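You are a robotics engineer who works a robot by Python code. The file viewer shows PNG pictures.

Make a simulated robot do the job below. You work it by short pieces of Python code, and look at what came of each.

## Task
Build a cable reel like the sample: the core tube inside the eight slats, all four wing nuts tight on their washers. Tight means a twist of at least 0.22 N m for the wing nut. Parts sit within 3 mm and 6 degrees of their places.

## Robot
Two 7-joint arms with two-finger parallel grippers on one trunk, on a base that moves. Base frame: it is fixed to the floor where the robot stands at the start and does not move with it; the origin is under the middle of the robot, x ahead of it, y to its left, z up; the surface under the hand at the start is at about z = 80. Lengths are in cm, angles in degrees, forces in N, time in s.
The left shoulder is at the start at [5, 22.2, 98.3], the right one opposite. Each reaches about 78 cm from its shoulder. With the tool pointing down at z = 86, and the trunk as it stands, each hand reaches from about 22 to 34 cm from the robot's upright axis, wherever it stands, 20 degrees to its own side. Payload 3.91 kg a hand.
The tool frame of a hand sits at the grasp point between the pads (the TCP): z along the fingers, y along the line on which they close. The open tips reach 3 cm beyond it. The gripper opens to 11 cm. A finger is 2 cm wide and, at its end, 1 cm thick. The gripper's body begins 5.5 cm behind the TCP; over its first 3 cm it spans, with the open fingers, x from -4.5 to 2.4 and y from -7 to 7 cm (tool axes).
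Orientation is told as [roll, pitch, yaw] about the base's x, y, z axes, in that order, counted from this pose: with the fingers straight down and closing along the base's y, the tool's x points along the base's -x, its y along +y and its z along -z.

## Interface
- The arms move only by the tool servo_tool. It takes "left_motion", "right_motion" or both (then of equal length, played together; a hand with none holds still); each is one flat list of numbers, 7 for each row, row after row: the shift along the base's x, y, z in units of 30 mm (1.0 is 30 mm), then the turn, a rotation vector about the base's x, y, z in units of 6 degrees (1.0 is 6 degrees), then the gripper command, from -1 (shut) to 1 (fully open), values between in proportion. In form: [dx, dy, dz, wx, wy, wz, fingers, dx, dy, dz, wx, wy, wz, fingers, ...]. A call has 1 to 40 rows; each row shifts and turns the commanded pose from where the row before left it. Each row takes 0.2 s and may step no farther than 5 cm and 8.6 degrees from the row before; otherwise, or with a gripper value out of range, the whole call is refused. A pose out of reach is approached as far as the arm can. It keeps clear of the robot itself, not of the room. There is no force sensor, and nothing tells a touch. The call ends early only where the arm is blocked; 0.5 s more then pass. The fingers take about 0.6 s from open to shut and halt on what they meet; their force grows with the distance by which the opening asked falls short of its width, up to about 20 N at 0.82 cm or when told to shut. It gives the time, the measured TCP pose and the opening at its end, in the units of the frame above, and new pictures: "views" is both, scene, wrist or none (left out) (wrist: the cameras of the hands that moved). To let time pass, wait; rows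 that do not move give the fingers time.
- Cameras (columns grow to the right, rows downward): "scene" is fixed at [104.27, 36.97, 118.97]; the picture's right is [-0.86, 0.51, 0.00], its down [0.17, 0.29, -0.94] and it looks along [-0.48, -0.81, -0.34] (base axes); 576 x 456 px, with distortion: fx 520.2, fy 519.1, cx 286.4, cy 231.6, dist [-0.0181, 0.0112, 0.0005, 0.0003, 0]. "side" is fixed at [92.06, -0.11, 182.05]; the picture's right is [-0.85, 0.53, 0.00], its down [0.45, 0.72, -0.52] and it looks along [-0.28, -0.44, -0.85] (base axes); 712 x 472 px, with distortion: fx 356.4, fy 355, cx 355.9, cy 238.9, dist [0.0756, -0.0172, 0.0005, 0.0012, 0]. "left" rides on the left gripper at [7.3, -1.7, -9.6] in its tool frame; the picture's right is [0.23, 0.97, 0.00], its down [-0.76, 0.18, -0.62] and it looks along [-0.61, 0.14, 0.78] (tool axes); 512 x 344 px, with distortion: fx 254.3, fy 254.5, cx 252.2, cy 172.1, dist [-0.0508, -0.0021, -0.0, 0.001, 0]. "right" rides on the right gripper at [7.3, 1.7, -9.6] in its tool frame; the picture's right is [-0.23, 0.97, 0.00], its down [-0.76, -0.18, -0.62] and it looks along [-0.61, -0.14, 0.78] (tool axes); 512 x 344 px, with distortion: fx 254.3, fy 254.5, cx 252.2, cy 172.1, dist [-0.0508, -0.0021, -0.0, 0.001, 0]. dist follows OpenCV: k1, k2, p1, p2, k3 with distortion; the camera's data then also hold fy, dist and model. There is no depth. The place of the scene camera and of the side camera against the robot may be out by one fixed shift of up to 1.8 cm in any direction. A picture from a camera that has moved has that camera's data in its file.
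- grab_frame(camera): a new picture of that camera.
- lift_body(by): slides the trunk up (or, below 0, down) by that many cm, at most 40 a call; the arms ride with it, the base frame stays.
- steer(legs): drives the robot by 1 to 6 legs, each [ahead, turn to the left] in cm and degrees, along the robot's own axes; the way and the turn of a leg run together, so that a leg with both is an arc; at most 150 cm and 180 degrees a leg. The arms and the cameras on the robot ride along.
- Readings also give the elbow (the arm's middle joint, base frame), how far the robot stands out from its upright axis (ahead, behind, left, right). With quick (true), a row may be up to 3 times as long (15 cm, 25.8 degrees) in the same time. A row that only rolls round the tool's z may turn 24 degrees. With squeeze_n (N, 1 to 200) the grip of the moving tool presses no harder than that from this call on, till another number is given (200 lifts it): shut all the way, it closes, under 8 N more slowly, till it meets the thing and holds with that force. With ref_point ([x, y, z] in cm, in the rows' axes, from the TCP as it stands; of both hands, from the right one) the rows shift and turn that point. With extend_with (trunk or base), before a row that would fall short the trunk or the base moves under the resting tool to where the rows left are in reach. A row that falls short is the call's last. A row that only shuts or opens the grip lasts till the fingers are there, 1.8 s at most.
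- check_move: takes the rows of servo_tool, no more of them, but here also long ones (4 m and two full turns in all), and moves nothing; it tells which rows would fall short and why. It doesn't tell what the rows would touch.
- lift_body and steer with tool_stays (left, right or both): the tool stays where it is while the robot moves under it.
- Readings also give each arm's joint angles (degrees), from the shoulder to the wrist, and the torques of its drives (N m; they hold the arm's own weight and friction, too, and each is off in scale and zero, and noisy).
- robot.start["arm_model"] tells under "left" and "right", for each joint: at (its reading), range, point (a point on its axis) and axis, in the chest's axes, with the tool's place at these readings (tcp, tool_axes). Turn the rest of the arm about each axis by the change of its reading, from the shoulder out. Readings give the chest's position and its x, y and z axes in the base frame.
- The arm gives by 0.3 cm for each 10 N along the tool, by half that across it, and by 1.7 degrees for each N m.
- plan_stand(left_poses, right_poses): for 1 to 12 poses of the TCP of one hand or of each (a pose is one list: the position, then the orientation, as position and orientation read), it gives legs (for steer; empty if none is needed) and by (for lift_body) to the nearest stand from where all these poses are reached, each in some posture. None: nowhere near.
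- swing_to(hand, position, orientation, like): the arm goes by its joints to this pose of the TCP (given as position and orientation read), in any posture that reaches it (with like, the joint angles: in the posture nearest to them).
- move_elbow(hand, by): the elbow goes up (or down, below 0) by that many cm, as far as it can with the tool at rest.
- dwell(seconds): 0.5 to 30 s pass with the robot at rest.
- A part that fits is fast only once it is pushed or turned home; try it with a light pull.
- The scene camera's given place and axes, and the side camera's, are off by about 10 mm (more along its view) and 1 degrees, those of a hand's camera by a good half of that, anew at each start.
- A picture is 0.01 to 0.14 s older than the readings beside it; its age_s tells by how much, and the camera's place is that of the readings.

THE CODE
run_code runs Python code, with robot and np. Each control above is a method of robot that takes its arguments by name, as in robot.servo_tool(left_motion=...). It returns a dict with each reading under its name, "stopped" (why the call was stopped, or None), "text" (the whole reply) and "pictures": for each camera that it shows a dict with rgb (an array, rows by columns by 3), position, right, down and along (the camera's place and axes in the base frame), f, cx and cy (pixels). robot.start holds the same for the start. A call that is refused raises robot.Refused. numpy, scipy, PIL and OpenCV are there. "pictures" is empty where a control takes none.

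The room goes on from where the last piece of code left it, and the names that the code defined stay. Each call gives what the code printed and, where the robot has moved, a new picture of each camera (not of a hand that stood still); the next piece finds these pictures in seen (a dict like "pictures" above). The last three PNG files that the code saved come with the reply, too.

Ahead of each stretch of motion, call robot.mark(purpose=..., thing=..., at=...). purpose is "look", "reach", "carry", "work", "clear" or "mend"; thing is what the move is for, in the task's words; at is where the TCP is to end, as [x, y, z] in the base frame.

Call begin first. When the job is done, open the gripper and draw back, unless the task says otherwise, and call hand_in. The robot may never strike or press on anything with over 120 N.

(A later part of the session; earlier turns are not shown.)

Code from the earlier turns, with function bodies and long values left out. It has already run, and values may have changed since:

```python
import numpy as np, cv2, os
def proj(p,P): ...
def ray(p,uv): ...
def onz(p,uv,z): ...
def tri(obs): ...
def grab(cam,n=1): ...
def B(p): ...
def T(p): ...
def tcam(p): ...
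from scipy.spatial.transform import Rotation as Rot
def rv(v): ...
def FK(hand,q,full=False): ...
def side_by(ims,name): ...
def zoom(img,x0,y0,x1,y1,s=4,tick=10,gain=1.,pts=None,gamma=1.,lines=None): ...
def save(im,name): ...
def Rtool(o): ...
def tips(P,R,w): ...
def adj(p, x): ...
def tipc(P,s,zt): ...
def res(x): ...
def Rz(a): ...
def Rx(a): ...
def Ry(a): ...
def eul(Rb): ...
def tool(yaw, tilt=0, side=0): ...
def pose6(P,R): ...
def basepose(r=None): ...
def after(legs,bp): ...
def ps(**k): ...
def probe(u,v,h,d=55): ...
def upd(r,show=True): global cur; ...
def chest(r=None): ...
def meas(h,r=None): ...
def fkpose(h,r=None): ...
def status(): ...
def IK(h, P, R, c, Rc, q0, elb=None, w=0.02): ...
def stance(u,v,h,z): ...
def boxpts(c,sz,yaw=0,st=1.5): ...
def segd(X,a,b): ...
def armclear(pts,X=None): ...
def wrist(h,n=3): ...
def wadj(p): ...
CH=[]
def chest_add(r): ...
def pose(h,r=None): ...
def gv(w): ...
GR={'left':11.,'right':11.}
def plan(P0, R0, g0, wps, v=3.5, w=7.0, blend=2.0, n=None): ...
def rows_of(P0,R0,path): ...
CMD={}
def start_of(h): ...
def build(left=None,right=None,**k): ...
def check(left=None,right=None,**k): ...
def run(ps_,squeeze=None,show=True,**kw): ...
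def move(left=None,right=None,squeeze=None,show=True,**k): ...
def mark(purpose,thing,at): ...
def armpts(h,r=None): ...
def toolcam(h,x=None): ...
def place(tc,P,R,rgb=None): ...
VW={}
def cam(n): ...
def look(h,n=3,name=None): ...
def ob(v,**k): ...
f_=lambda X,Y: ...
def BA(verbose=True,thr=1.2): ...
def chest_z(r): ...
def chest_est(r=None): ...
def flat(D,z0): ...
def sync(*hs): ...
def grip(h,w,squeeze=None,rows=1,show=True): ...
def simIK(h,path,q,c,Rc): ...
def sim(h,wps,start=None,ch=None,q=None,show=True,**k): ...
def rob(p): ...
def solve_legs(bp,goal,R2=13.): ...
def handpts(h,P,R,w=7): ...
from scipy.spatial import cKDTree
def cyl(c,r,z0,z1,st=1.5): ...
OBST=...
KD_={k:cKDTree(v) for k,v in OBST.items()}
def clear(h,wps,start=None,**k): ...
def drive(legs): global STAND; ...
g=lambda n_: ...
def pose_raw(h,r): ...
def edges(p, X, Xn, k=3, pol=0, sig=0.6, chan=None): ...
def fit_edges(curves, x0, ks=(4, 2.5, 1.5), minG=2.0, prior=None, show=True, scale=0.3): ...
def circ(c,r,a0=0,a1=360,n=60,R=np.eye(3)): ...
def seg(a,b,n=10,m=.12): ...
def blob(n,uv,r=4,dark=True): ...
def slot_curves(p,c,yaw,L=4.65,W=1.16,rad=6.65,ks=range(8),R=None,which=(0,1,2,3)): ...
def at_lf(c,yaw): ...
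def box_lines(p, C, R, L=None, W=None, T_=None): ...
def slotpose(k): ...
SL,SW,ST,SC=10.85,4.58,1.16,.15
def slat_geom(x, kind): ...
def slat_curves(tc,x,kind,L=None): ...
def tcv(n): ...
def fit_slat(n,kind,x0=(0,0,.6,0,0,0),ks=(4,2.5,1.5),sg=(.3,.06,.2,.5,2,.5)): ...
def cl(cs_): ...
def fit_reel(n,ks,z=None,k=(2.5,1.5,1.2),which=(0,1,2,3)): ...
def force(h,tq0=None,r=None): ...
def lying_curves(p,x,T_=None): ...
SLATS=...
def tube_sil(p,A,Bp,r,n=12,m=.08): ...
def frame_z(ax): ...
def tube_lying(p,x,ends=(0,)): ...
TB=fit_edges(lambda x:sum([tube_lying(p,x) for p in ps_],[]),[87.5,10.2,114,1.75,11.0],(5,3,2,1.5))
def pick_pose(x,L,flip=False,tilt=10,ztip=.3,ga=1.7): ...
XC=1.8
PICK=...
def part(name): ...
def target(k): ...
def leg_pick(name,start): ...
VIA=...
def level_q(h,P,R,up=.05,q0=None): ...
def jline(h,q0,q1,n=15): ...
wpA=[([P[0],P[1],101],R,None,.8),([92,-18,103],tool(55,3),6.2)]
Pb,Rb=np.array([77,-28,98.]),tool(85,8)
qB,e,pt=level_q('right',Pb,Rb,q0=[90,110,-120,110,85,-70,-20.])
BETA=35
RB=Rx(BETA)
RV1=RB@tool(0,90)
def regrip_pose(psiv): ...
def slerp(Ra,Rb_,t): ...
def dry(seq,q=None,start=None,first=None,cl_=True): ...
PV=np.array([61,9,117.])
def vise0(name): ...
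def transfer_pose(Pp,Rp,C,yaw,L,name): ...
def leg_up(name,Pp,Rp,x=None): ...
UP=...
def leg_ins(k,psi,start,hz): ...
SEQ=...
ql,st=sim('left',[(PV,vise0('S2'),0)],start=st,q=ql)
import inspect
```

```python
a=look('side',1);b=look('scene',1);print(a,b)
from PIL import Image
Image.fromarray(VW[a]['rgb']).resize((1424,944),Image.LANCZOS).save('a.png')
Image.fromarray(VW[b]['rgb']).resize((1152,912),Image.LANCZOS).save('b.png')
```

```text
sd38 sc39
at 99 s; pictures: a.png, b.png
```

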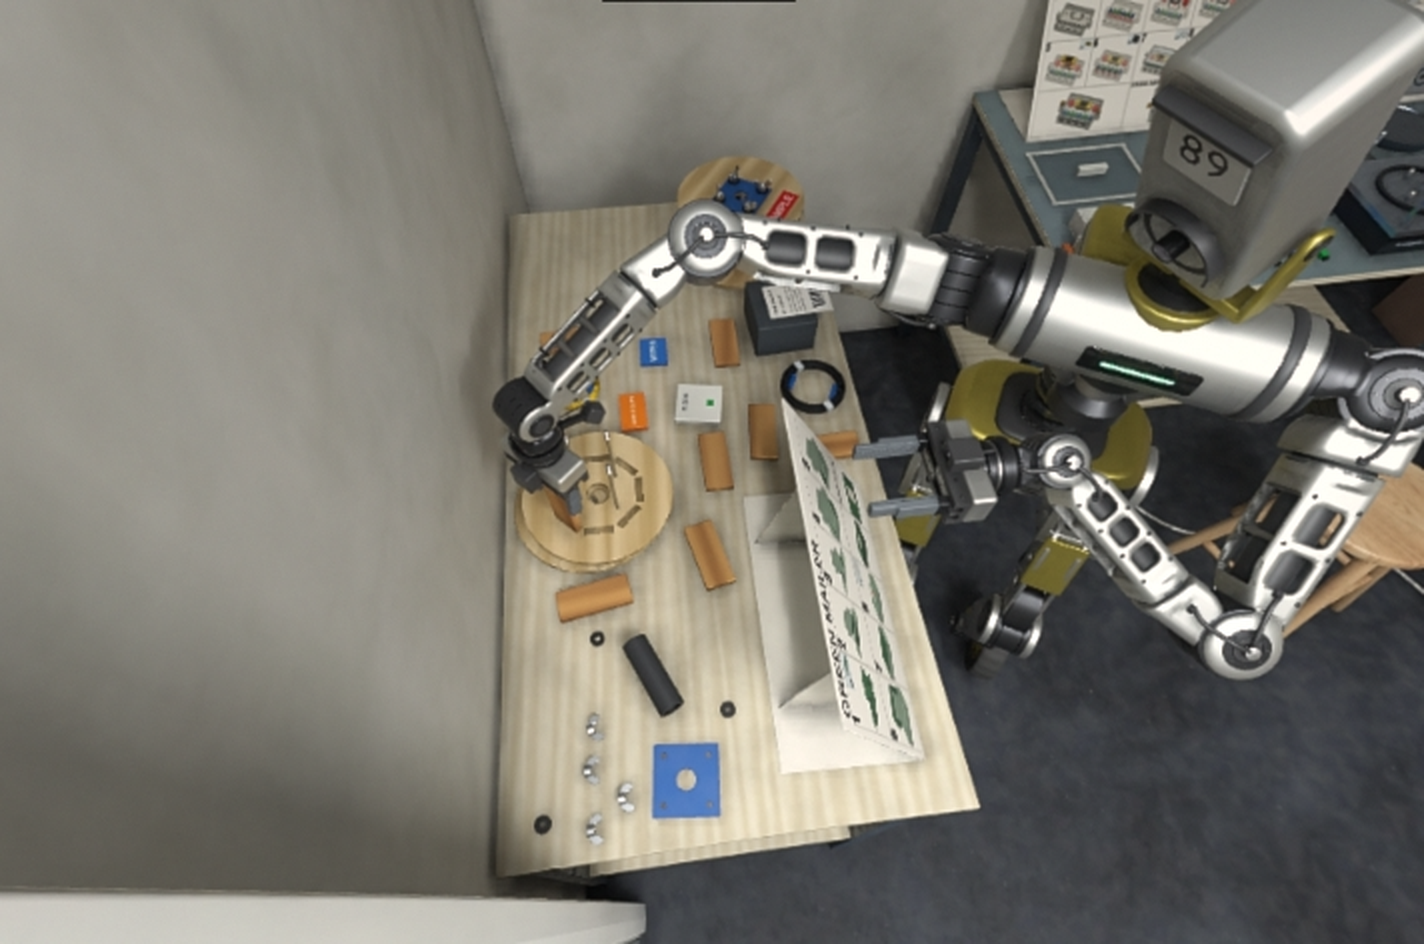

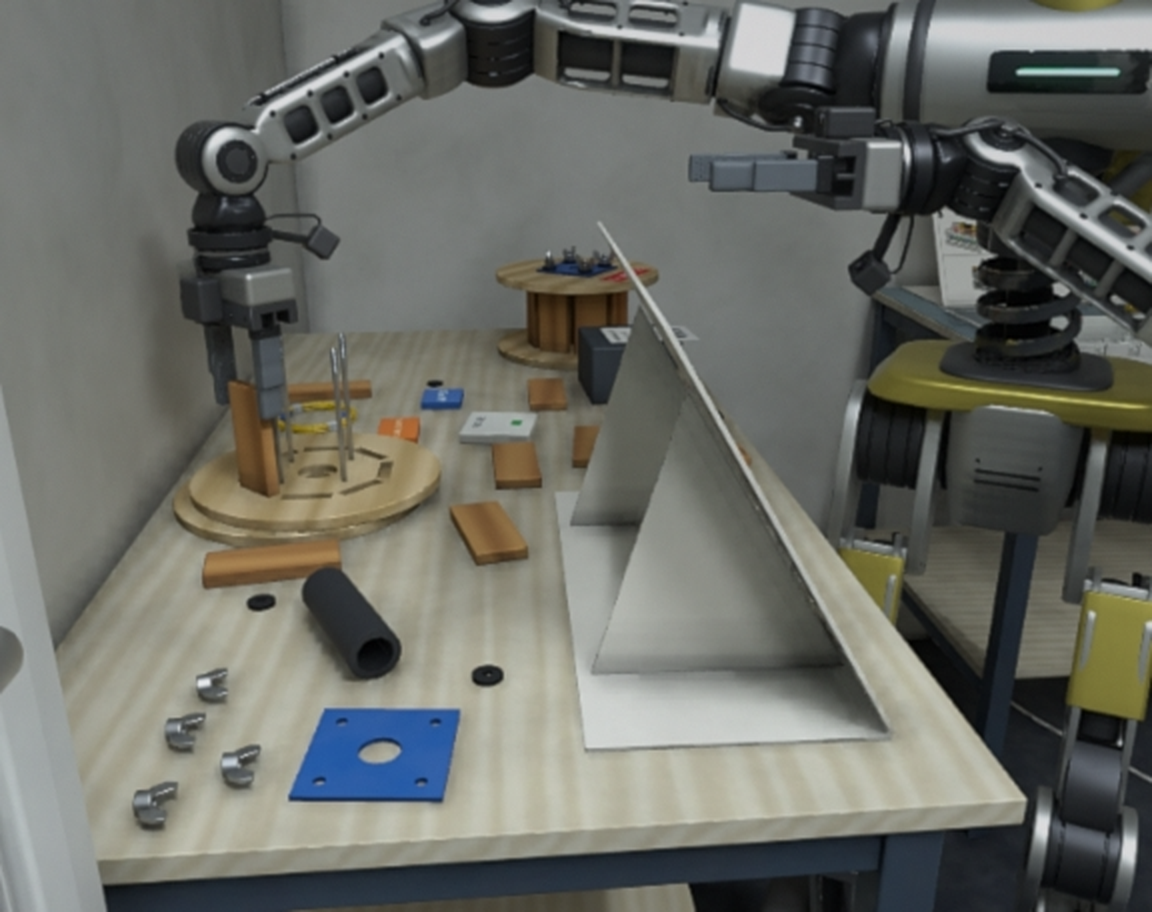

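```python
PICK['S4']=(True,3)
SEQ2=[SEQ[0],SEQ[3],SEQ[1],SEQ[2]]+SEQ[4:]
q,st=dry(SEQ2,q=qB,start=(Pb,Rb),first=True)
```

```text
== S3 7
right {'sign': 10.5, 'dbox': 9.5, 'sample': 22.7, 'wall': 26.4, 'zmin': 80.1}
right 7 rows; end q [  91.  129. -127.  117.   79.  -51.  -42.] maxerr 0.02 min [  86.  129. -127.  117.   79.  -75.  -43.] max [ 91. 135. -95. 123.  93. -51. -38.] el [ 58. -50. 118.] sign 10.7
right {'sign': 6.5, 'dbox': 9.6, 'sample': 22.8, 'wall': 21.6, 'zmin': 80.8}
right 24 rows; end q [108.  71. -65. 126. 104. -89.  30.] maxerr 0.01 min [  88.   71. -126.  106.   79.  -89.  -43.] max [108. 132. -65. 139. 104. -52.  30.] el [ 76. -27. 124.] sign 10.4
right 29 rows; end q [ 79.  90. -94.  60.  98. -77.  74.] maxerr 0.02 min [  79.   71.  -94.   60.   82. -107.   22.] max [108.  94. -65. 125. 104. -77.  75.] el [ 73. -36. 119.] sign 12.3
== tube c
right {'sign': 16.4, 'dbox': 36.5, 'sample': 43.9, 'wall': 4.9, 'zmin': 80.4}
right 31 rows; end q [ 69.  53. -89.  52.  97. -65. -58.] maxerr 0.02 min [ 69.  53. -94.  52.  90. -90. -58.] max [ 87.  92. -86.  80.  97. -65.  75.] el [ 75. -18. 112.] sign 2.4
right {'sign': 5.7, 'dbox': 44.8, 'sample': 55.5, 'wall': 13.0, 'zmin': 81.0}
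right 20 rows; end q [110.  71. -67. 126. 104. -89.  30.] maxerr 0.02 min [ 70.  53. -89.  53.  93. -89. -57.] max [110.  91. -67. 139. 104. -64.  30.] el [ 75. -27. 124.] sign 2.7
right 21 rows; end q [ 83.  93. -97.  77.  93. -77. -46.] maxerr 0.01 min [  83.   72.  -97.   77.   87. -107.  -46.] max [110.  95. -67. 125. 105. -77.  28.] el [ 72. -37. 119.] sign 12.5
== S4 3
right {'sign': 11.1, 'dbox': 0.7, 'sample': 12.9, 'wall': 9.3, 'zmin': 80.1}
right 34 rows; end q [  73.  142. -129.  111.   81.  -41.  121.] maxerr 0.02 min [  66.   93. -129.   78.   79.  -90.  -46.] max [ 91. 147. -89. 119.  93. -41. 121.] el [ 52. -51. 124.] sign 14.1
right {'sign': 6.3, 'dbox': 0.8, 'sample': 12.9, 'wall': 19.8, 'zmin': 80.8}
right 36 rows; end q [  83.   62.  -34.  126.   97. -103.   33.] maxerr 0.02 min [  58.   62. -127.  107.   82. -103.    8.] max [ 83. 146. -31. 139. 100. -42. 121.] el [ 76. -22. 119.] sign 8.3
right 19 rows; end q [ 45.  93. -60.  90.  92. -75. -78.] maxerr 0.01 min [  45.   63.  -60.   90.   92. -106.  -78.] max [ 82.  95. -31. 125.  99. -75.  31.] el [ 73. -37. 120.] sign 8.3
== S2 5
right {'sign': 10.6, 'dbox': 3.8, 'sample': 18.3, 'wall': 12.8, 'zmin': 80.1}
right 22 rows; end q [  61.  130. -128.  131.   57.  -29.  -12.] maxerr 0.01 min [  45.   93. -128.   90.   57.  -84.  -78.] max [ 61. 140. -55. 136. 106. -29. -12.] el [ 59. -49. 127.] sign 11.1
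right {'sign': 5.7, 'dbox': 4.4, 'sample': 18.4, 'wall': 21.3, 'zmin': 80.8}
right 25 rows; end q [  3. 122.  27. 126. 124. -59.  16.] maxerr 0.01 min [   3.  104. -127.  107.   58.  -76.  -41.] max [ 60. 140.  27. 139. 124. -29.  23.] el [ 68. -34. 136.] sign 9.8
right 21 rows; end q [ 37. 108. -67.  92. 105. -62.  -1.] maxerr 0.01 min [  3. 102. -67.  92. 105. -90.  -4.] max [ 43. 121.  27. 125. 124. -59.  15.] el [ 70. -40. 125.] sign 16.4
== S7 0
right {'sign': 11.1, 'dbox': 27.4, 'sample': 36.4, 'wall': 14.2, 'zmin': 80.1}
right 15 rows; end q [ 34.  64. -43.  76.  62. -73.  56.] maxerr 0.02 min [ 34.  64. -66.  76.  62. -89.  -1.] max [ 39. 111. -36.  94. 106. -63.  57.] el [ 74. -28. 108.] sign 5.4
right {'sign': 6.6, 'dbox': 43.3, 'sample': 55.2, 'wall': 14.9, 'zmin': 80.8}
right 32 rows; end q [  79.   59.  -29.  126.   96. -106.  123.] maxerr 0.02 min [  34.   59.  -43.   77.   63. -106.    9.] max [ 79.  95. -18. 141. 100. -61. 123.] el [ 76. -21. 118.] sign 5.6
right 23 rows; end q [ 42.  77. -38.  50.  79. -87. 119.] maxerr 0.01 min [  42.   60.  -38.   50.   66. -112.  109.] max [ 79.  85. -26. 125.  97. -87. 121.] el [ 74. -31. 114.] sign 7.3
== S5 2
right {'sign': 20.3, 'dbox': 14.6, 'sample': 12.5, 'wall': 2.8, 'zmin': 80.1}
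right 25 rows; end q [  96.  119. -137.   53.  126.  -38.  -26.] maxerr 0.01 min [  34.   77. -137.   51.   77.  -96.  -26.] max [ 96. 125. -36.  87. 126. -38. 119.] el [ 63. -47. 116.] sign 9.7
right {'sign': 6.9, 'dbox': 14.9, 'sample': 12.5, 'wall': 14.3, 'zmin': 80.8}
right 40 rows; end q [  78.   58.  -28.  126.   96. -107.  123.] maxerr 0.02 min [  39.   58. -135.   54.   92. -107.  -25.] max [ 94. 133. -11. 141. 126. -38. 123.] el [ 76. -21. 118.] sign 7.0
right 19 rows; end q [ 37.  81. -42.  74.  84. -84.  50.] maxerr 0.01 min [  37.   59.  -42.   74.   80. -111.   50.] max [ 78.  83. -24. 125.  97. -84. 122.] el [ 74. -33. 115.] sign 7.1
== S6 6
right {'sign': 7.3, 'dbox': 26.4, 'sample': 40.3, 'wall': 11.2, 'zmin': 80.1}
right 21 rows; end q [ 31.  93. -68. 108.  86. -45. -28.] maxerr 0.02 min [ 31.  82. -68.  75.  84. -92. -28.] max [ 42. 108. -39. 113.  98. -45.  50.] el [ 73. -37. 119.] sign 6.0
right {'sign': 6.4, 'dbox': 26.5, 'sample': 40.3, 'wall': 20.0, 'zmin': 80.8}
right 32 rows; end q [  80.   60.  -30.  126.   96. -106.  -57.] maxerr 0.02 min [  31.   60.  -67.  101.   86. -106.  -57.] max [ 80. 101. -24. 141. 102. -46.  23.] el [ 76. -21. 118.] sign 6.0
right 22 rows; end q [  46.  101.  -71.   77.  104.  -69. -145.] maxerr 0.01 min [  46.   60.  -71.   77.   96. -107. -145.] max [ 79. 108. -26. 125. 106. -69. -59.] el [ 71. -40. 122.] sign 7.5
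== S1 4
right {'sign': 2.0, 'dbox': 15.8, 'sample': 29.9, 'wall': 5.1, 'zmin': 80.1}
right 18 rows; end q [  46.  106. -105.  127.   98.  -45. -118.] maxerr 0.02 min [  46.  102. -105.   78.   98.  -78. -145.] max [  53.  133.  -65.  133.  114.  -45. -118.] el [ 69. -41. 123.] sign 2.9
right {'sign': 2.4, 'dbox': 15.8, 'sample': 30.0, 'wall': 18.9, 'zmin': 80.8}
right 38 rows; end q [  9. 130.  18. 126. 132. -52.  99.] maxerr 0.02 min [   9.   96. -104.  101.   98.  -83. -125.] max [ 52. 130.  18. 140. 132. -46.  99.] el [ 65. -35. 139.] sign 3.1
right 23 rows; end q [ 36. 104. -61.  97.  99. -65. -36.] maxerr 0.01 min [  7. 104. -61.  97.  99. -92. -37.] max [ 41. 129.  17. 125. 132. -52.  98.] el [ 71. -39. 124.] sign 14.8
at 99 s; pictures: none, as the robot has not moved
```

```python
mark('clear','slat',[92,-18,103])
move(right=wpA)
mark('reach','slat',Pb)
p6=pose6(Pb,Rb)
r=robot.swing_to(hand='right',position=[float(a) for a in p6[:3]],orientation=[float(a) for a in p6[3:]],like=[float(a) for a in qB])
upd(r);CH.clear();chest_add(r);CMD.pop('right',None);print(r['text'][:400])
status()
```

```text
r at [ 92.08 -18.05 103.02] err [ 0.08 -0.05  0.02] [-0.3 -0.2  0.4] w 6.11 q [-15.4, 75.1, 37.6, 86.8, 73.6, -107.2, -8.4] el [ 71.6 -37.3 112.4]
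  t 100.7 rows 7 chest z 119.37
t 105.0 base [ 24.25 -15.61  60.05] chest z 119.15 [-43.4, 4.8] out [35.5, 29.3, 29.3, 58.1]
  l [ 57.9   -0.14 112.09] z [ 1.    -0.001 -0.002] y [0.001 1.    0.003] w 6.49 q [47.7, 0.7, -78.6, 122.3, -11.2, -54.4, 53.8] el [20.3 18.6 99.3] fk- [ 0.16  0.19 -0.02]
  r [ 77.15 -27.95  98.03] z [ 0.012  0.137 -0.991] y [-0.996  0.09   0.   ] w 6.11 q [81.5, 133.9, -92.3, 122.8, 95.3, -73.5, -37.4] el [ 56.5 -50.3 121.9] fk- [ 0.03  0.06 -0.07]
clock: 105.0
left_position: [52.4, -24.64, 112.09]
left_orientation: [46.9, -89.8, -72.0]
left_width: 6.49
left_joint angles: [47.7, 0.7, -78.6, 122.3, -11.2, -54.4, 53.8]
left_joint torques: [8.07, -3.67, 5.24, 3.4, -0.7, 0.51, -0.08]
left_elbow: [26.31, 8.28, 99.29]
right_position: [58.06, -57.99, 98.03]
right_orientation: [0.0, -7.9, 59.8]
right_width: 6.11
right_joint angles: [81.5, 133.9, -92
t 105.0 base [ 24.25 -15.61  60.05] chest z 119.15 [-43.4, 4.8] out [35.5, 29.3, 29.3, 58.1]
  l [ 57.9   -0.14 112.09] z [ 1.    -0.001 -0.002] y [0.001 1.    0.003] w 6.49 q [47.7, 0.7, -78.6, 122.3, -11.2, -54.4, 53.8] el [20.3 18.6 99.3] fk- [ 0.16  0.19 -0.02]
  r [ 77.15 -27.95  98.03] z [ 0.012  0.137 -0.991] y [-0.996  0.09   0.   ] w 6.11 q [81.5, 133.9, -92.3, 122.8, 95.3, -73.5, -37.4] el [ 56.5 -50.3 121.9] fk- [ 0.03  0.06 -0.07]
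at 105 s; pictures: scene, right, side
```

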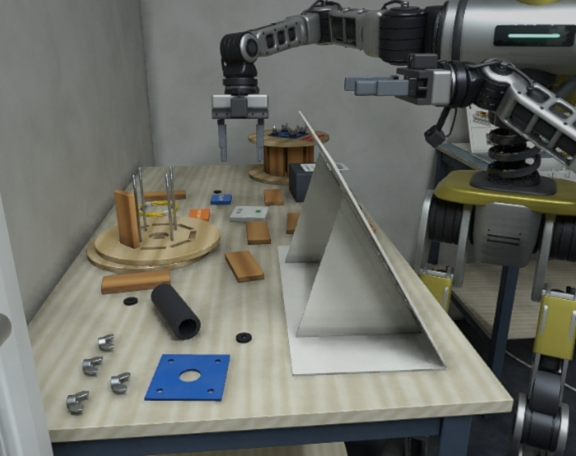

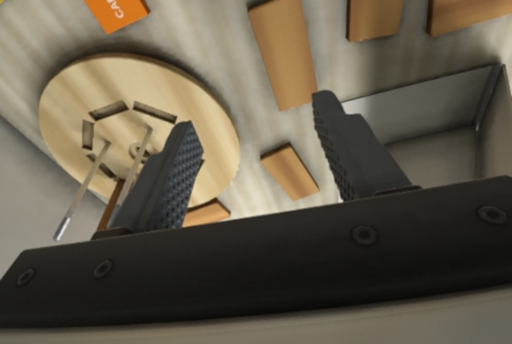

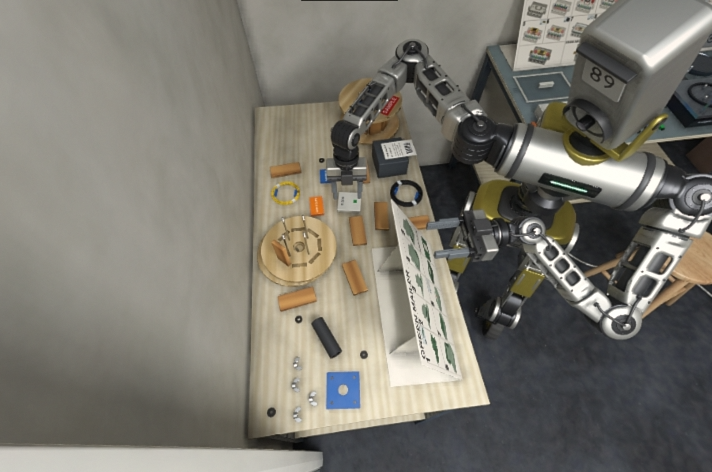

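```python
sync()
wl=[(PV+[-1.5,-3,0],Rx(65)@tool(0,90),6.2),(PV,vise0('S3'),6.2)]
clear('left',wl);sim('left',wl)
wl2=[(PV,RV1,None)]
print(RV1.round(2),vise0('S3').round(2),XC,RB.round(2),BETA)
ql,stl=sim('left',wl);sim('left',wl2,start=stl,q=ql);clear('left',wl2,start=stl)
wp,(Pp,Rp)=leg_pick('S3',start_of('right'))
check(left=wl,right=wp[-1:])
```

```text
left {'sign': 7.2, 'dbox': 45.7, 'sample': 59.8, 'wall': 45.6, 'zmin': 101.6}
left 20 rows; end q [ 105.    8. -107.  114.  -12.  -46.   -7.] maxerr 0.02 min [  49.    1. -107.  114.  -12.  -55.   -7.] max [105.  10. -79. 122.  -4. -46.  53.] el [ 20.  26. 126.] sign 16.8
[[-0.    0.    1.  ]
 [ 0.57  0.82  0.  ]
 [-0.82  0.57 -0.  ]] [[-0.    0.    1.  ]
 [ 0.82 -0.57  0.  ]
 [ 0.57  0.82  0.  ]] 1.8 [[ 1.    0.    0.  ]
 [ 0.    0.82 -0.57]
 [ 0.    0.57  0.82]] 35
left 20 rows; end q [ 105.    8. -107.  114.  -12.  -46.   -7.] maxerr 0.02 min [  49.    1. -107.  114.  -12.  -55.   -7.] max [105.  10. -79. 122.  -4. -46.  53.] el [ 20.  26. 126.] sign 16.8
left 15 rows; end q [ 73.  10. -80. 114.   2. -43.  35.] maxerr 0.02 min [  73.    8. -107.  114.  -12.  -46.   -6.] max [104.  11. -80. 114.   2. -43.  35.] el [ 19.  26. 111.] sign 16.8
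left {'sign': 6.9, 'dbox': 56.0, 'sample': 69.3, 'wall': 45.6, 'zmin': 106.4}
20 rows: every row is in reach
at 105 s; pictures: scene, side
```

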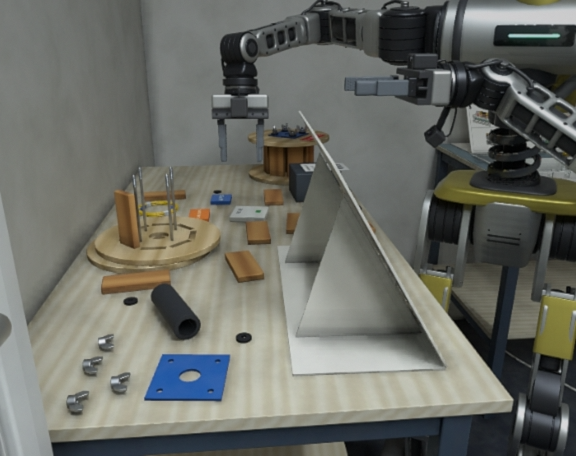

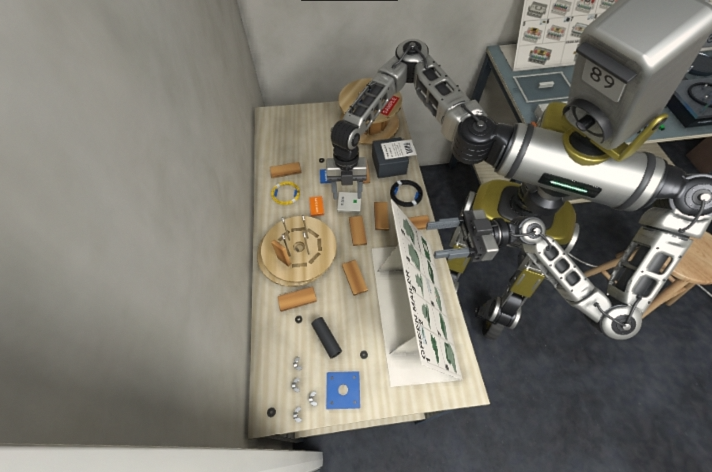

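```python
mark('reach','slat',Pp)
move(left=wl,right=wp[-1:])
def fit_lying(name,n,show=True):
    p=cam(n)
    if name=='tube':
        x0=np.array([*TB[:3],1.87,11.]);x=fit_edges(lambda x:tube_lying(p,x),x0,(5,3,1.5),prior=lambda y:(y-x0)/[1,1,5,.03,.03]);cs=tube_lying(p,x)
    else:
        x0=np.array(SLATS[name],float);x=fit_edges(lambda x:lying_curves(p,x),x0,(5,3,1.5),prior=lambda y:(y-x0)/[1,1,5]);cs=lying_curves(p,x)
    if show: save(zoom(p['rgb'],0,0,512,240,2.5,20,lines=[proj(p,c_[1]) for c_ in cs]),'a.png')
    print(x0,'->',x.round(2));return x[:3]
n=look('right');x=fit_lying('S3',n)
```

```text
l at [ 60.98   8.98 116.96] err [-0.02 -0.02 -0.04] [ 0.1 -0.2 -0.2] w 6.33 q [104.7, 8.3, -106.9, 113.8, -12.3, -45.4, -7.6] el [ 20.5  26.  126. ]
  r at [ 74.24 -27.99  88.2 ] err [-0.16  0.15 -0.08] [ 0.3 -0.3  0. ] w 6.11 q [83.5, 132.3, -114.6, 122.8, 84.4, -55.0, -42.3] el [ 57.  -50.4 120.4]
  t 109.5 rows 20 chest z 118.95
  fit [ 74.195 -24.1    90.932] n 43 med px 0.17
[ 74.32698916 -23.93351868  90.9589203 ] -> [ 74.2  -24.1   90.93]
at 109 s; pictures: scene, right, left, side, a.png
```

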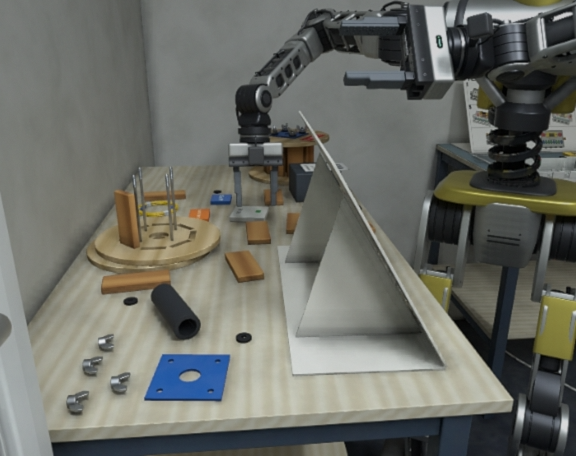

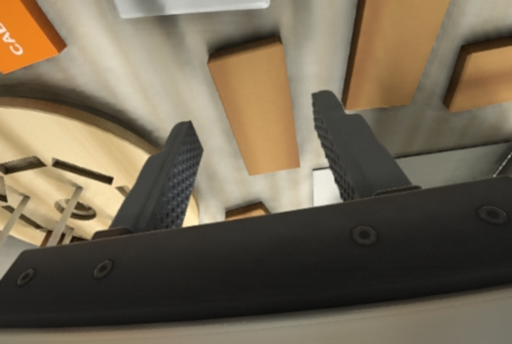

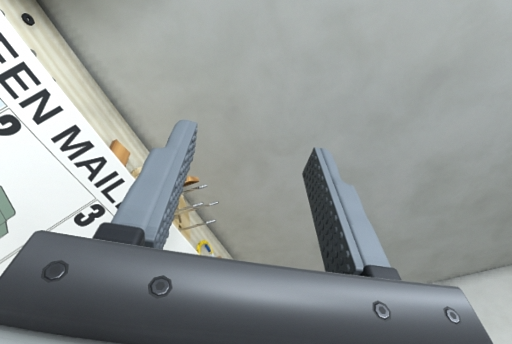

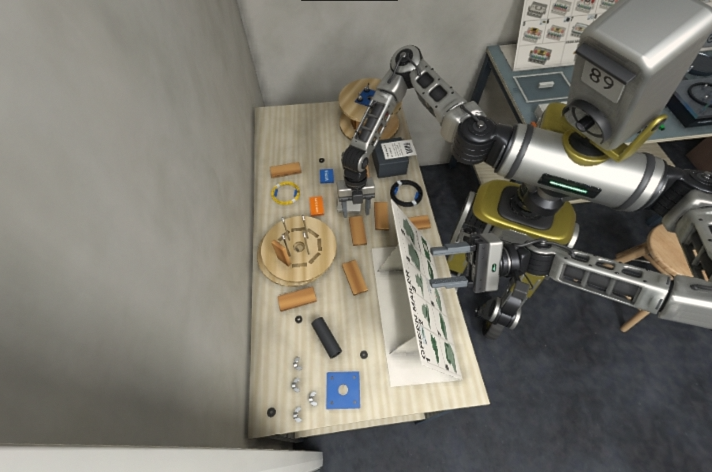

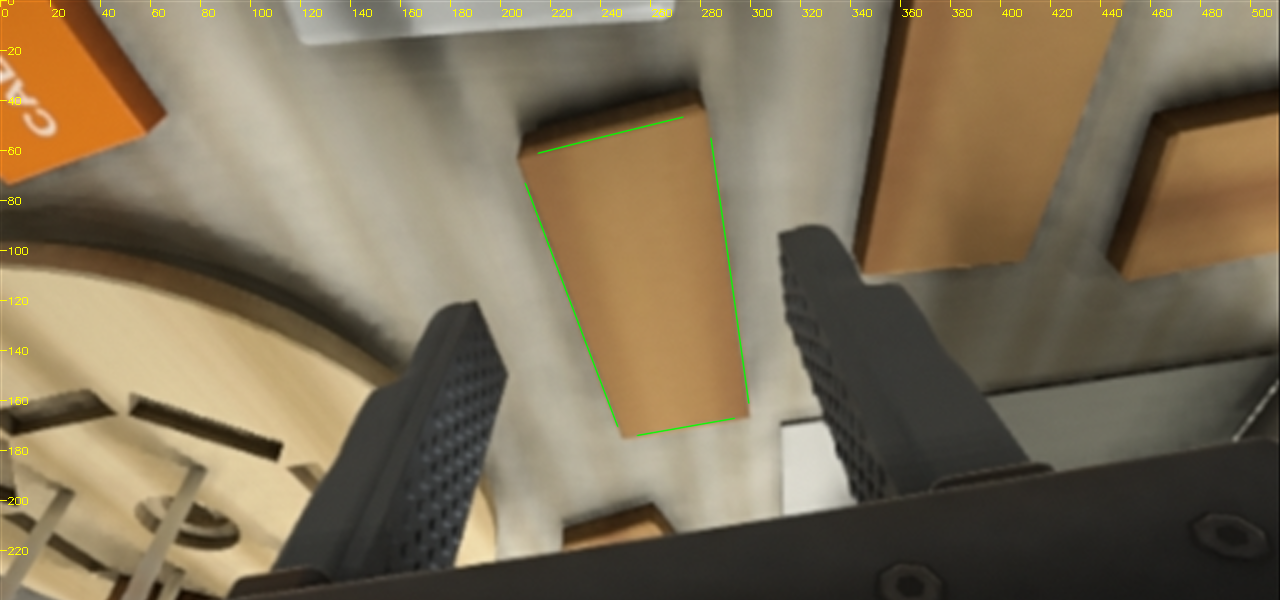

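```python
def slat_stayed(name,x,n):
    p=cam(n)
    if name=='tube':
        y=np.array([*x,1.87,11.]);cs=tube_lying(p,y)[:2]
    else: cs=lying_curves(p,x)[:2]
    o=[]
    for c_ in cs:
        uv,nn,off,st=edges(c_[0],c_[1],c_[2],5);o.append((round(float(np.median(off[4:])),1),round(float(np.median(st[4:])),1)))
    print('  side edges',o);return max(a[1] for a in o)>3 and min(abs(a[0]) for a in o)<3
def do_pick(name,x,thing='slat'):
    global Pp,Rp,Pn,Rn
    x_,L,zc,zt=part(name);flip,tilt=PICK[name];Pp,Rp=pick_pose(x,L,flip,tilt,zt)
    mark('reach',thing,Pp);move(right=[(Pp,Rp,None,.7)])
    n=look('right',1);ok=slat_stayed(name,x,n)
    if not ok: raise RuntimeError('moved?')
    w=grip('right',0,squeeze=200)
    if abs(w-(3.7 if name=='tube' else 4.5))>.25: raise RuntimeError('width')
    Pp,Rp=pose('right')
    wp,(Pn,Rn)=leg_up(name,Pp,Rp,x)
    return wp
wp=do_pick('S3',x)
clear('right',wp);sim('right',wp+[(Pn,Rn,None)]);check(right=wp)
mark('carry','slat',Pn);move(right=wp)
```

```text
r at [ 73.97 -28.17  83.31] err [-0.3   0.15  0.04] [ 0.2 -0.4  0. ] w 6.11 q [86.3, 127.9, -125.7, 118.2, 79.3, -47.1, -40.6] el [ 59.1 -49.6 118.9]
  t 110.9 rows 5 chest z 118.85
  side edges [(-0.7, 16.1), (-0.1, 15.2)]
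  grip right 4.54 t 111.8 err [-0.33  0.09  0.04]
right {'sign': 6.6, 'dbox': 9.4, 'sample': 22.6, 'wall': 21.7, 'zmin': 80.8}
right 22 rows; end q [ 94.  88. -64. 142.  93. -67.  29.] maxerr 0.01 min [  83.   88. -124.  106.   81.  -89.  -42.] max [ 94. 132. -64. 142. 104. -48.  29.] el [ 73. -35. 120.] sign 10.3
20 rows: every row is in reach
  r at [ 68.34   3.33 116.11] err [-0.12  0.18 -0.02] [ 0.1 -0.2  0.1] w 4.54 q [89.5, 92.5, -64.4, 132.8, 96.9, -64.0, 13.7] el [ 72.6 -37.1 119.8]
  t 116.4 rows 20 chest z 119.07
at 116 s; pictures: scene, right, side
```

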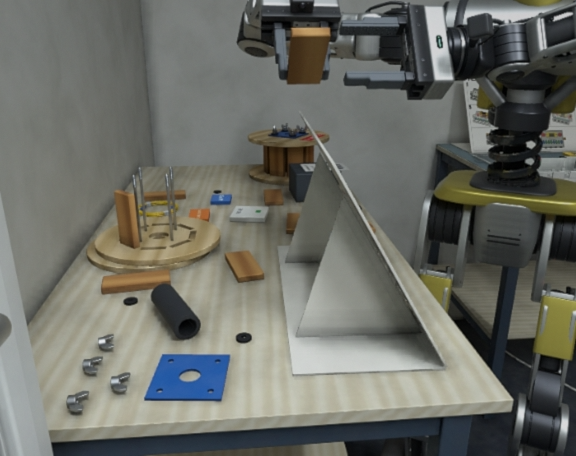

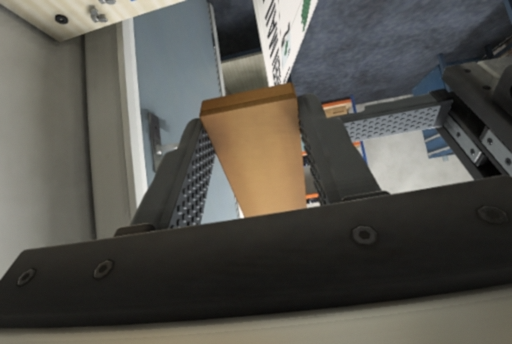

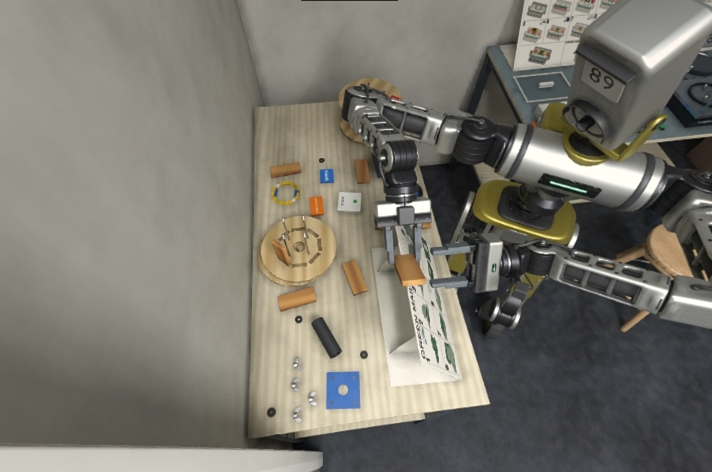

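```python
def hand_boxes(h,w):
    s=-1.7 if h=='left' else 1.7
    bx=[([-2.4,-6.6,-10.5],[2.4,6.6,-5.5]),([-4.5,-2.5,-10.5],[2.4,2.5,-5.5]),([6.3,s-1.8,-13.1],[10.5,s+1.8,-8.1]),([-4,-4,-22],[4,4,-10.5])]
    for sg in(-1,1):
        for d,z0_,z1_ in((1,.8,2.85),(1.7,-4.5,.8),(2.4,-5.5,-4.5)):
            a,b=sorted((sg*w/2,sg*(w/2+d)));bx.append(([-1,a,z0_],[1,b,z1_]))
    return np.array(bx,float)
def box_pts(bx,st=.7):
    out=[]
    for lo,hi in bx:
        g=[np.linspace(lo[i],hi[i],max(2,int((hi[i]-lo[i])/st)+1)) for i in range(3)]
        X=np.array(np.meshgrid(*g)).reshape(3,-1).T;m=((X==lo)|(X==hi)).any(1);out.append(X[m])
    return np.vstack(out)
def box_dist(X,P,R,bx):
    L=(X-P)@R;return min(float(np.linalg.norm(np.maximum(np.maximum(lo-L,L-hi),0),axis=1).min()) for lo,hi in bx)
def gap(l,r):
    X=r[0]+box_pts(hand_boxes('right',r[2]))@r[1].T;return round(box_dist(X,l[0],l[1],hand_boxes('left',l[2])),1)
def gaps(left=None,right=None,wl=None,wr=None,**k):
    ps=build(left,right,**k);n=len(next(iter(ps.values())))
    L=ps.get('left',[(*start_of('left'),GR['left'])]*n);R=ps.get('right',[(*start_of('right'),GR['right'])]*n)
    return [gap((a[0],a[1],max(a[2],wl or 1.1)),(b[0],b[1],max(b[2],wr or 1.1))) for a,b in zip(L,R)]
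print(gaps(right=[(Pn,Rn,None,.7)],wr=4.5))
# regrip motion
for psiv in (90,0,180):
    Pg,Rg=regrip_pose(psiv)
    pr=plan(Pn,Rn,6.4,[(Pn-Rn[:,2]*2.5,None,None),(Pg-Rg[:,2]*2.5,Rg,None),(Pg,Rg,None,.7)]);pl=plan(PV,vise0('S3'),1.1,[(PV,RV1,None)],n=len(pr));pr=plan(Pn,Rn,6.4,[(Pn-Rn[:,2]*2.5,None,None),(Pg-Rg[:,2]*2.5,Rg,None),(Pg,Rg,None,.7)],n=len(pl))
    print(psiv,len(pr),len(pl),[gap(a,b) for a,b in zip(pl,pr)])
print(Pn,regrip_pose(90)[0],Rn.round(2),regrip_pose(90)[1].round(2))
```

```text
[3.3, 3.3, 3.3, 2.5, 2.4]
90 15 15 [2.1, 2.1, 2.2, 2.4, 2.5, 2.6, 2.9, 3.0, 3.2, 3.4, 3.4, 3.2, 3.1, 3.1, 3.1]
0 17 17 [2.1, 2.4, 2.6, 2.2, 1.9, 1.8, 2.0, 2.4, 2.7, 3.1, 3.6, 4.1, 4.6, 5.2, 5.0, 4.1, 3.5]
180 17 17 [2.1, 2.3, 2.6, 2.8, 2.7, 2.6, 2.7, 2.9, 3.2, 3.6, 3.9, 4.3, 4.8, 5.2, 5.0, 4.1, 3.5]
[ 62.46667003   3.15414072 116.12144736] [ 62.8          4.84157084 122.93885232] [[ 0.   -1.    0.01]
 [-0.7   0.    0.71]
 [-0.71 -0.01 -0.7 ]] [[-0.   -1.    0.  ]
 [-0.82  0.    0.57]
 [-0.57  0.   -0.82]]
at 116 s; pictures: none, as the robot has not moved
```

```python
def leg_regrip(psiv,start,w=6.4,wend=None):
    Pg,Rg=regrip_pose(psiv);P,R=start
    from scipy.spatial.transform import Slerp
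    sl=Slerp([0,1],Rot.from_matrix([R,Rg]))
    if psiv==90: return [(PV+RB@[XC,-3.9,6.3],sl(.5).as_matrix(),w),(Pg,Rg,wend or w)]
    return [(PV+RB@[XC,-5.2,7.5],sl(.12).as_matrix(),w),(PV+RB@[XC,-1.5,10.6],sl(.7).as_matrix(),w),(Pg-Rg[:,2]*2.6,Rg,wend or 4),(Pg,Rg,wend or 4)]
def slat_in_left(L=SL,W=SW,T_=ST):
    # left tool frame: length along -x.. ; returns box
    return np.array([[[-6.6,-T_/2,XC-W/2],[L-6.6,T_/2,XC+W/2]]])
for psiv in (90,0,180):
    wr=leg_regrip(psiv,(Pn,Rn));n_=max(len(plan(Pn,Rn,6.4,wr)),12)
    pr=plan(Pn,Rn,6.4,wr,n=n_);pl=plan(PV,vise0('S3'),1.1,[(PV,RV1,None)],w=9,n=n_)
    print(psiv,len(pr),len(pl),[gap(a,b) for a,b in zip(pl,pr)])
    print('   ',[round(box_dist(b[0]+box_pts(hand_boxes('right',b[2]),.3)@b[1].T,a[0],a[1],slat_in_left()),1) for a,b in zip(pl,pr)])
mark('carry','slat',Pn)
move(right=[(Pn,Rn,None,.7)])
a=look('left',1);b=look('right',1);side_by([VW[a]['rgb'],VW[b]['rgb']],'a.png')
```

```text
90 12 12 [2.1, 2.1, 2.2, 2.3, 2.5, 2.7, 2.8, 2.8, 2.8, 2.9, 3.0, 3.1]
    [0.6, 0.7, 0.7, 0.8, 0.9, 0.9, 0.9, 0.9, 0.9, 0.9, 0.9, 0.9]
0 16 16 [2.2, 2.6, 3.2, 3.4, 3.5, 3.8, 4.1, 4.5, 5.0, 5.5, 5.8, 5.8, 5.8, 5.3, 4.2, 3.4]
    [0.6, 1.4, 2.4, 2.4, 2.1, 1.9, 1.8, 1.7, 1.7, 1.8, 1.7, 1.4, 1.1, 0.9, 1.2, 1.4]
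180 16 16 [2.1, 2.9, 3.2, 3.5, 3.8, 4.2, 4.7, 5.2, 5.6, 5.9, 6.0, 5.9, 5.8, 5.3, 4.2, 3.4]
    [0.6, 1.5, 2.4, 2.3, 2.1, 1.9, 1.7, 1.7, 1.7, 1.8, 1.7, 1.4, 1.1, 0.9, 1.2, 1.4]
  r at [ 62.42   3.25 116.18] err [-0.05  0.1   0.05] [ 0.1 -0.4 -0. ] w 4.54 q [90.8, 88.1, -61.2, 142.6, 92.4, -67.5, 29.1] el [ 73.4 -35.2 120.1]
  t 117.7 rows 5 chest z 119.07
at 118 s; pictures: scene, right, side, a.png
```

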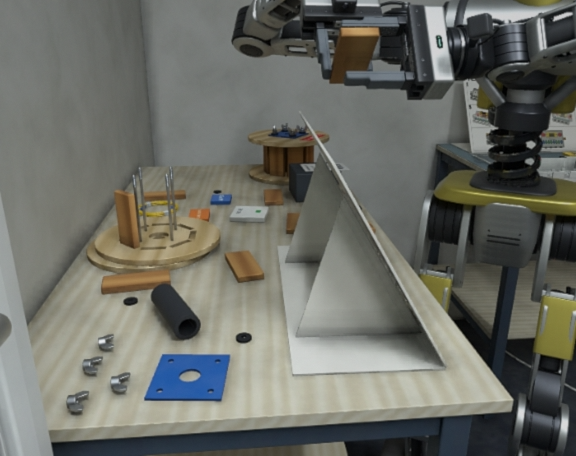

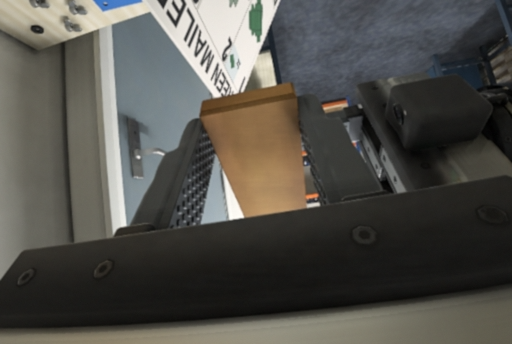

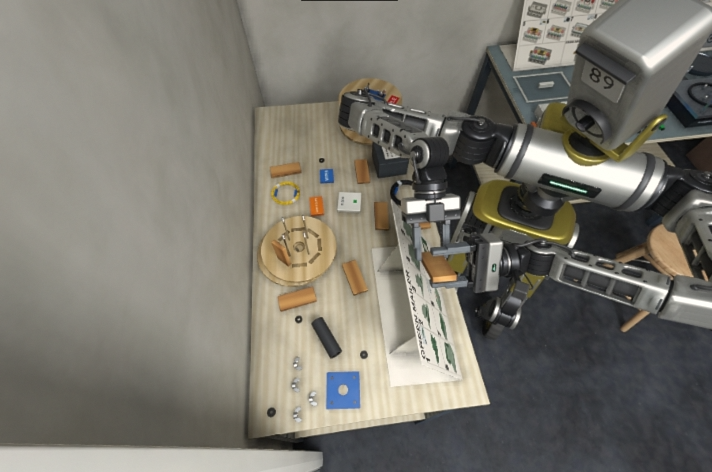

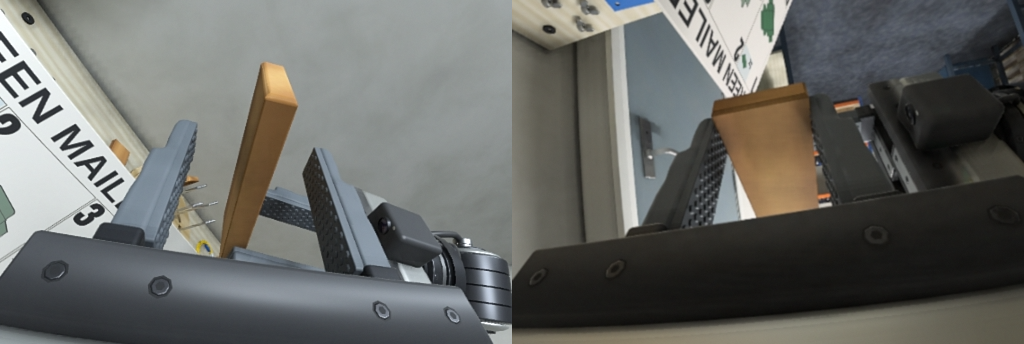

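```python
def show_vise(n,name='a.png',L=SL,W=SW,T_=ST):
    tc=tcv(n);lo,hi=slat_in_left(L,W,T_)[0];C=[np.array([a,b,c_]) for a in(lo[0],hi[0]) for b in(lo[1],hi[1]) for c_ in(lo[2],hi[2])]
    ls=[proj(tc,np.linspace(C[i],C[j],8)) for i in range(8) for j in range(i) if (C[i]!=C[j]).sum()==1]
    return zoom(tc['rgb'],130,30,390,290,3,20,lines=ls)
im0=show_vise(a)
mark('carry','slat',regrip_pose(90)[0])
grip('left',0,squeeze=200)
grip('right',6.4)
def do_regrip(psiv,wend=None):
    wr=leg_regrip(psiv,start_of('right'),wend=wend)
    move(left=[(PV,RV1,None,1.28)],right=wr)
do_regrip(90)
a=look('left',1);b=look('right',3)
tc=tcv(b);x0=(0,0,.65,0,0,0)
side_by([im0,show_vise(a)],'a.png')
save(zoom(tc['rgb'],130,30,390,240,4,20,lines=[proj(tc,c_[1]) for c_ in slat_curves(tc,np.array(x0),'w')]),'b.png')
```

```text
grip left 1.13 t 118.5 err [-0.04 -0.07 -0.01]
  grip right 6.44 t 119.1 err [-0.06  0.13  0.07]
  l at [ 60.99   9.07 116.82] err [-0.01  0.07 -0.18] [-0.1 -0.1  0.1] w 1.13 q [71.5, 10.0, -79.2, 113.7, 1.4, -42.3, 34.5] el [ 19.1  25.8 110.2]
  r at [ 62.79   4.97 122.89] err [-0.01  0.13 -0.05] [ 0.3 -0.1  0.1] w 6.44 q [102.4, 70.2, -58.8, 126.3, 102.3, -90.5, 30.5] el [ 75.8 -26.7 123. ]
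  t 122.1 rows 13 chest z 119.36
at 122 s; pictures: scene, right, left, side, a.png, b.png
```

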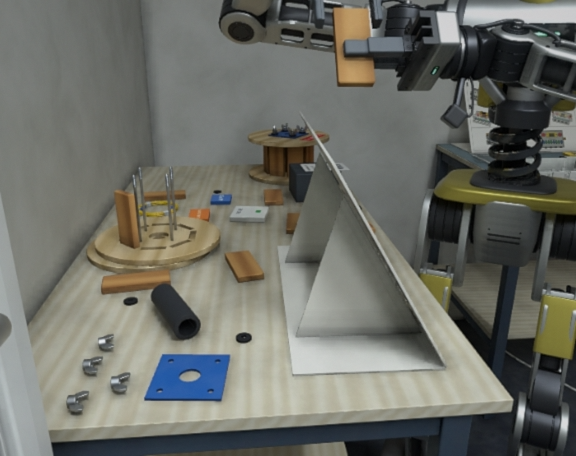

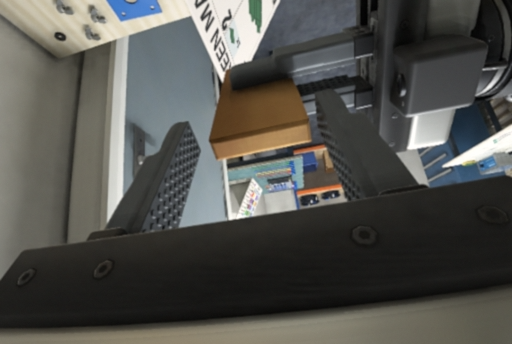

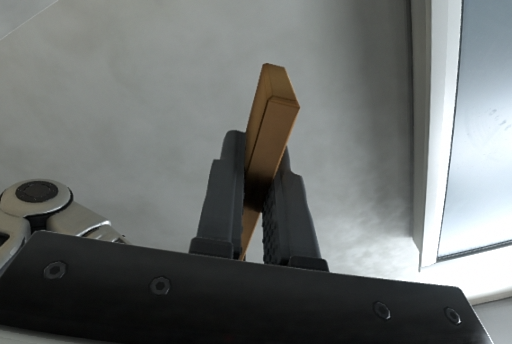

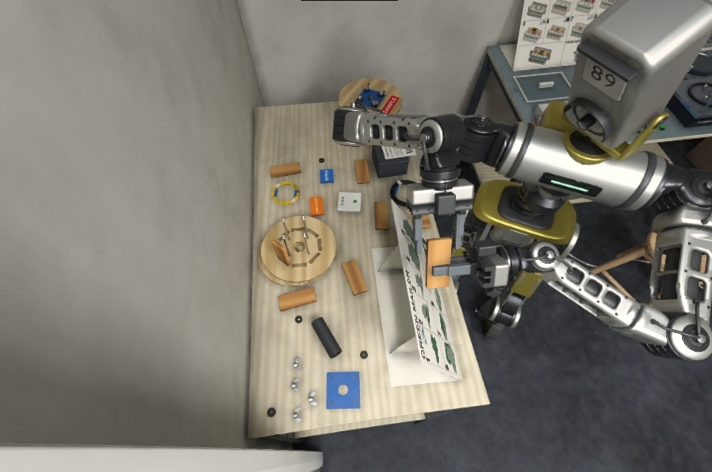

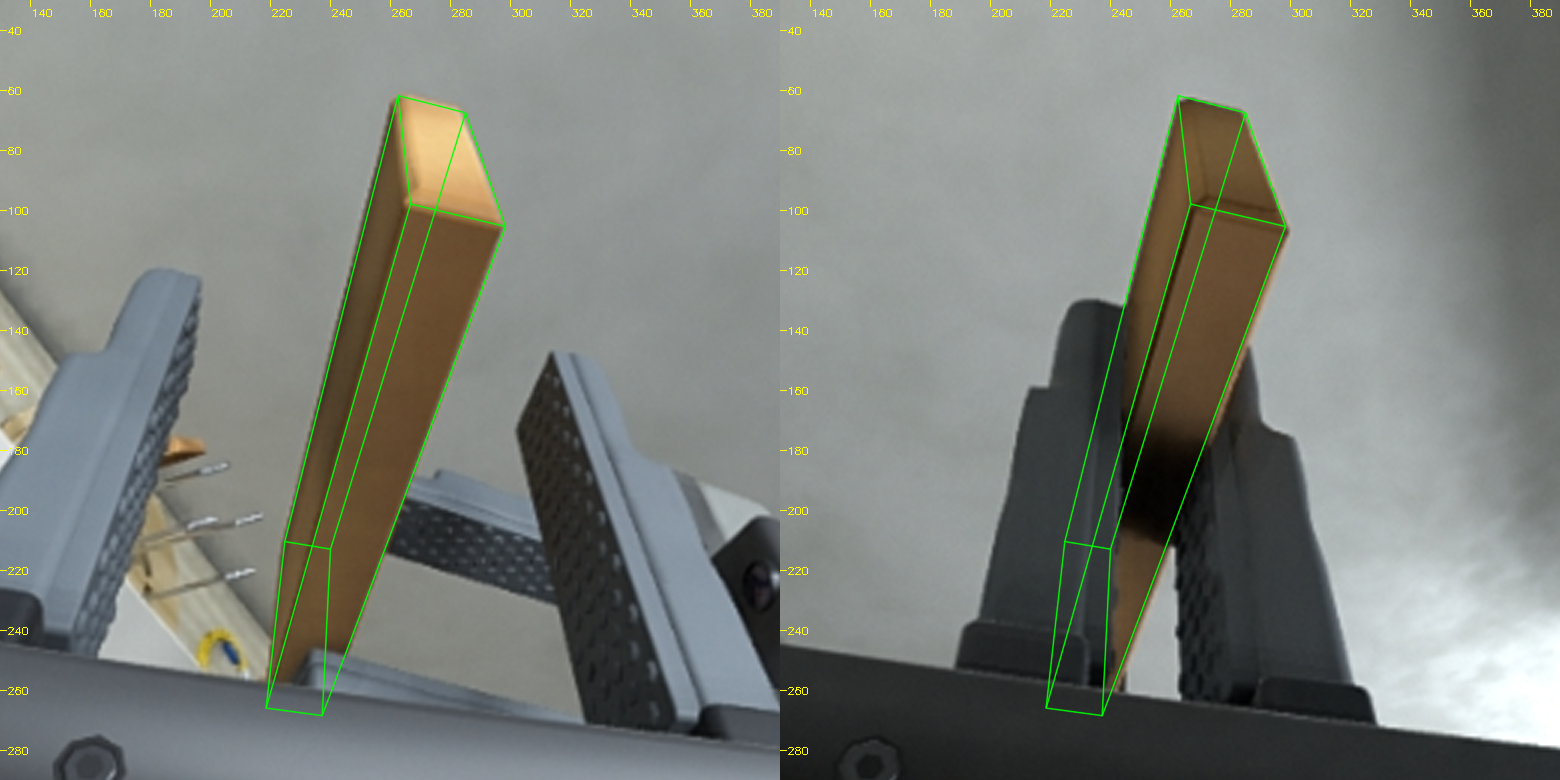

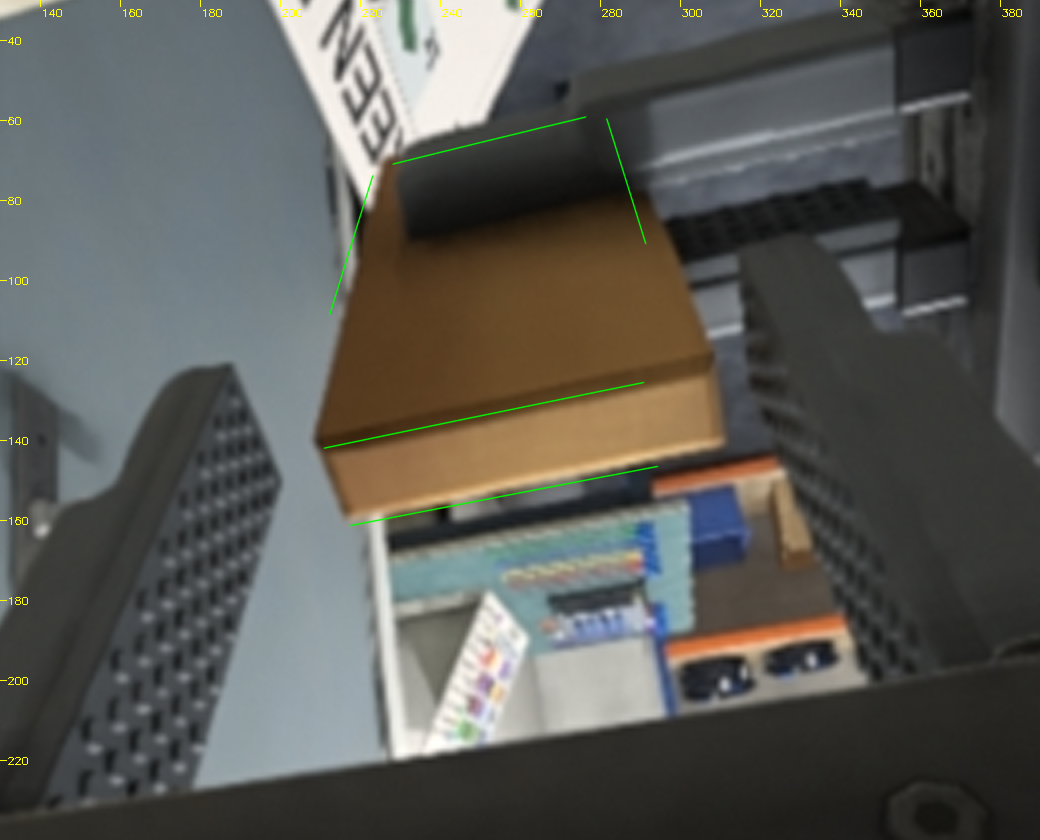

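```python
def vise_curves(tc,x,kind):
    t,Rm,hx,hy=slat_geom(x,kind);f=lambda a,b,c:t+Rm@[a,b,c];cs_=[]
    if kind=='w':
        for s in(-1,1): cs_.append((tc,*seg(f(hx,s*hy,.5),f(hx,s*hy,5.0),14,.06)))
        cs_.append((tc,*seg(f(hx,-hy,5.),f(hx,-hy,SL-.5),8,.06)))
        cs_.append((tc,*seg(f(hx,-hy,SC),f(hx,hy,SC),8,.1)))
        cs_.append((tc,*seg(f(-hx+SC,-hy,0),f(-hx+SC,hy,0),10,.1)))
    else:
        cs_=slat_curves(tc,x,kind)
    return cs_
def fit_vise(n,kind,x0,ks=(6,3,1.5),sg=(.3,.5,.3,2,1,1)):
    tc=tcv(n);x0=np.array(x0,float)
    x=fit_edges(lambda x:vise_curves(tc,x,kind),x0,ks,prior=lambda y:(y-x0)/np.array(sg)*1.5)
    save(zoom(tc['rgb'],130,30,390,240,4,20,lines=[proj(tc,c_[1]) for c_ in vise_curves(tc,x,kind)]),'b.png');return x
xv=fit_vise(b,'w',(0.1,.4,.7,0,0,0))
print(pose('left')[0],meas('left')[0],pose('right')[0],meas('right')[0])
```

```text
fit [ 0.088  0.342  0.63   0.594  0.532 -0.335] n 52 med px 0.11
[ 60.99472185   9.06786448 116.82447338] [ 61.03285239   9.06447619 116.84      ] [ 62.78849875   4.96910589 122.88876945] [ 62.65725629   5.02202495 122.95      ]
at 122 s; pictures: b.png
```

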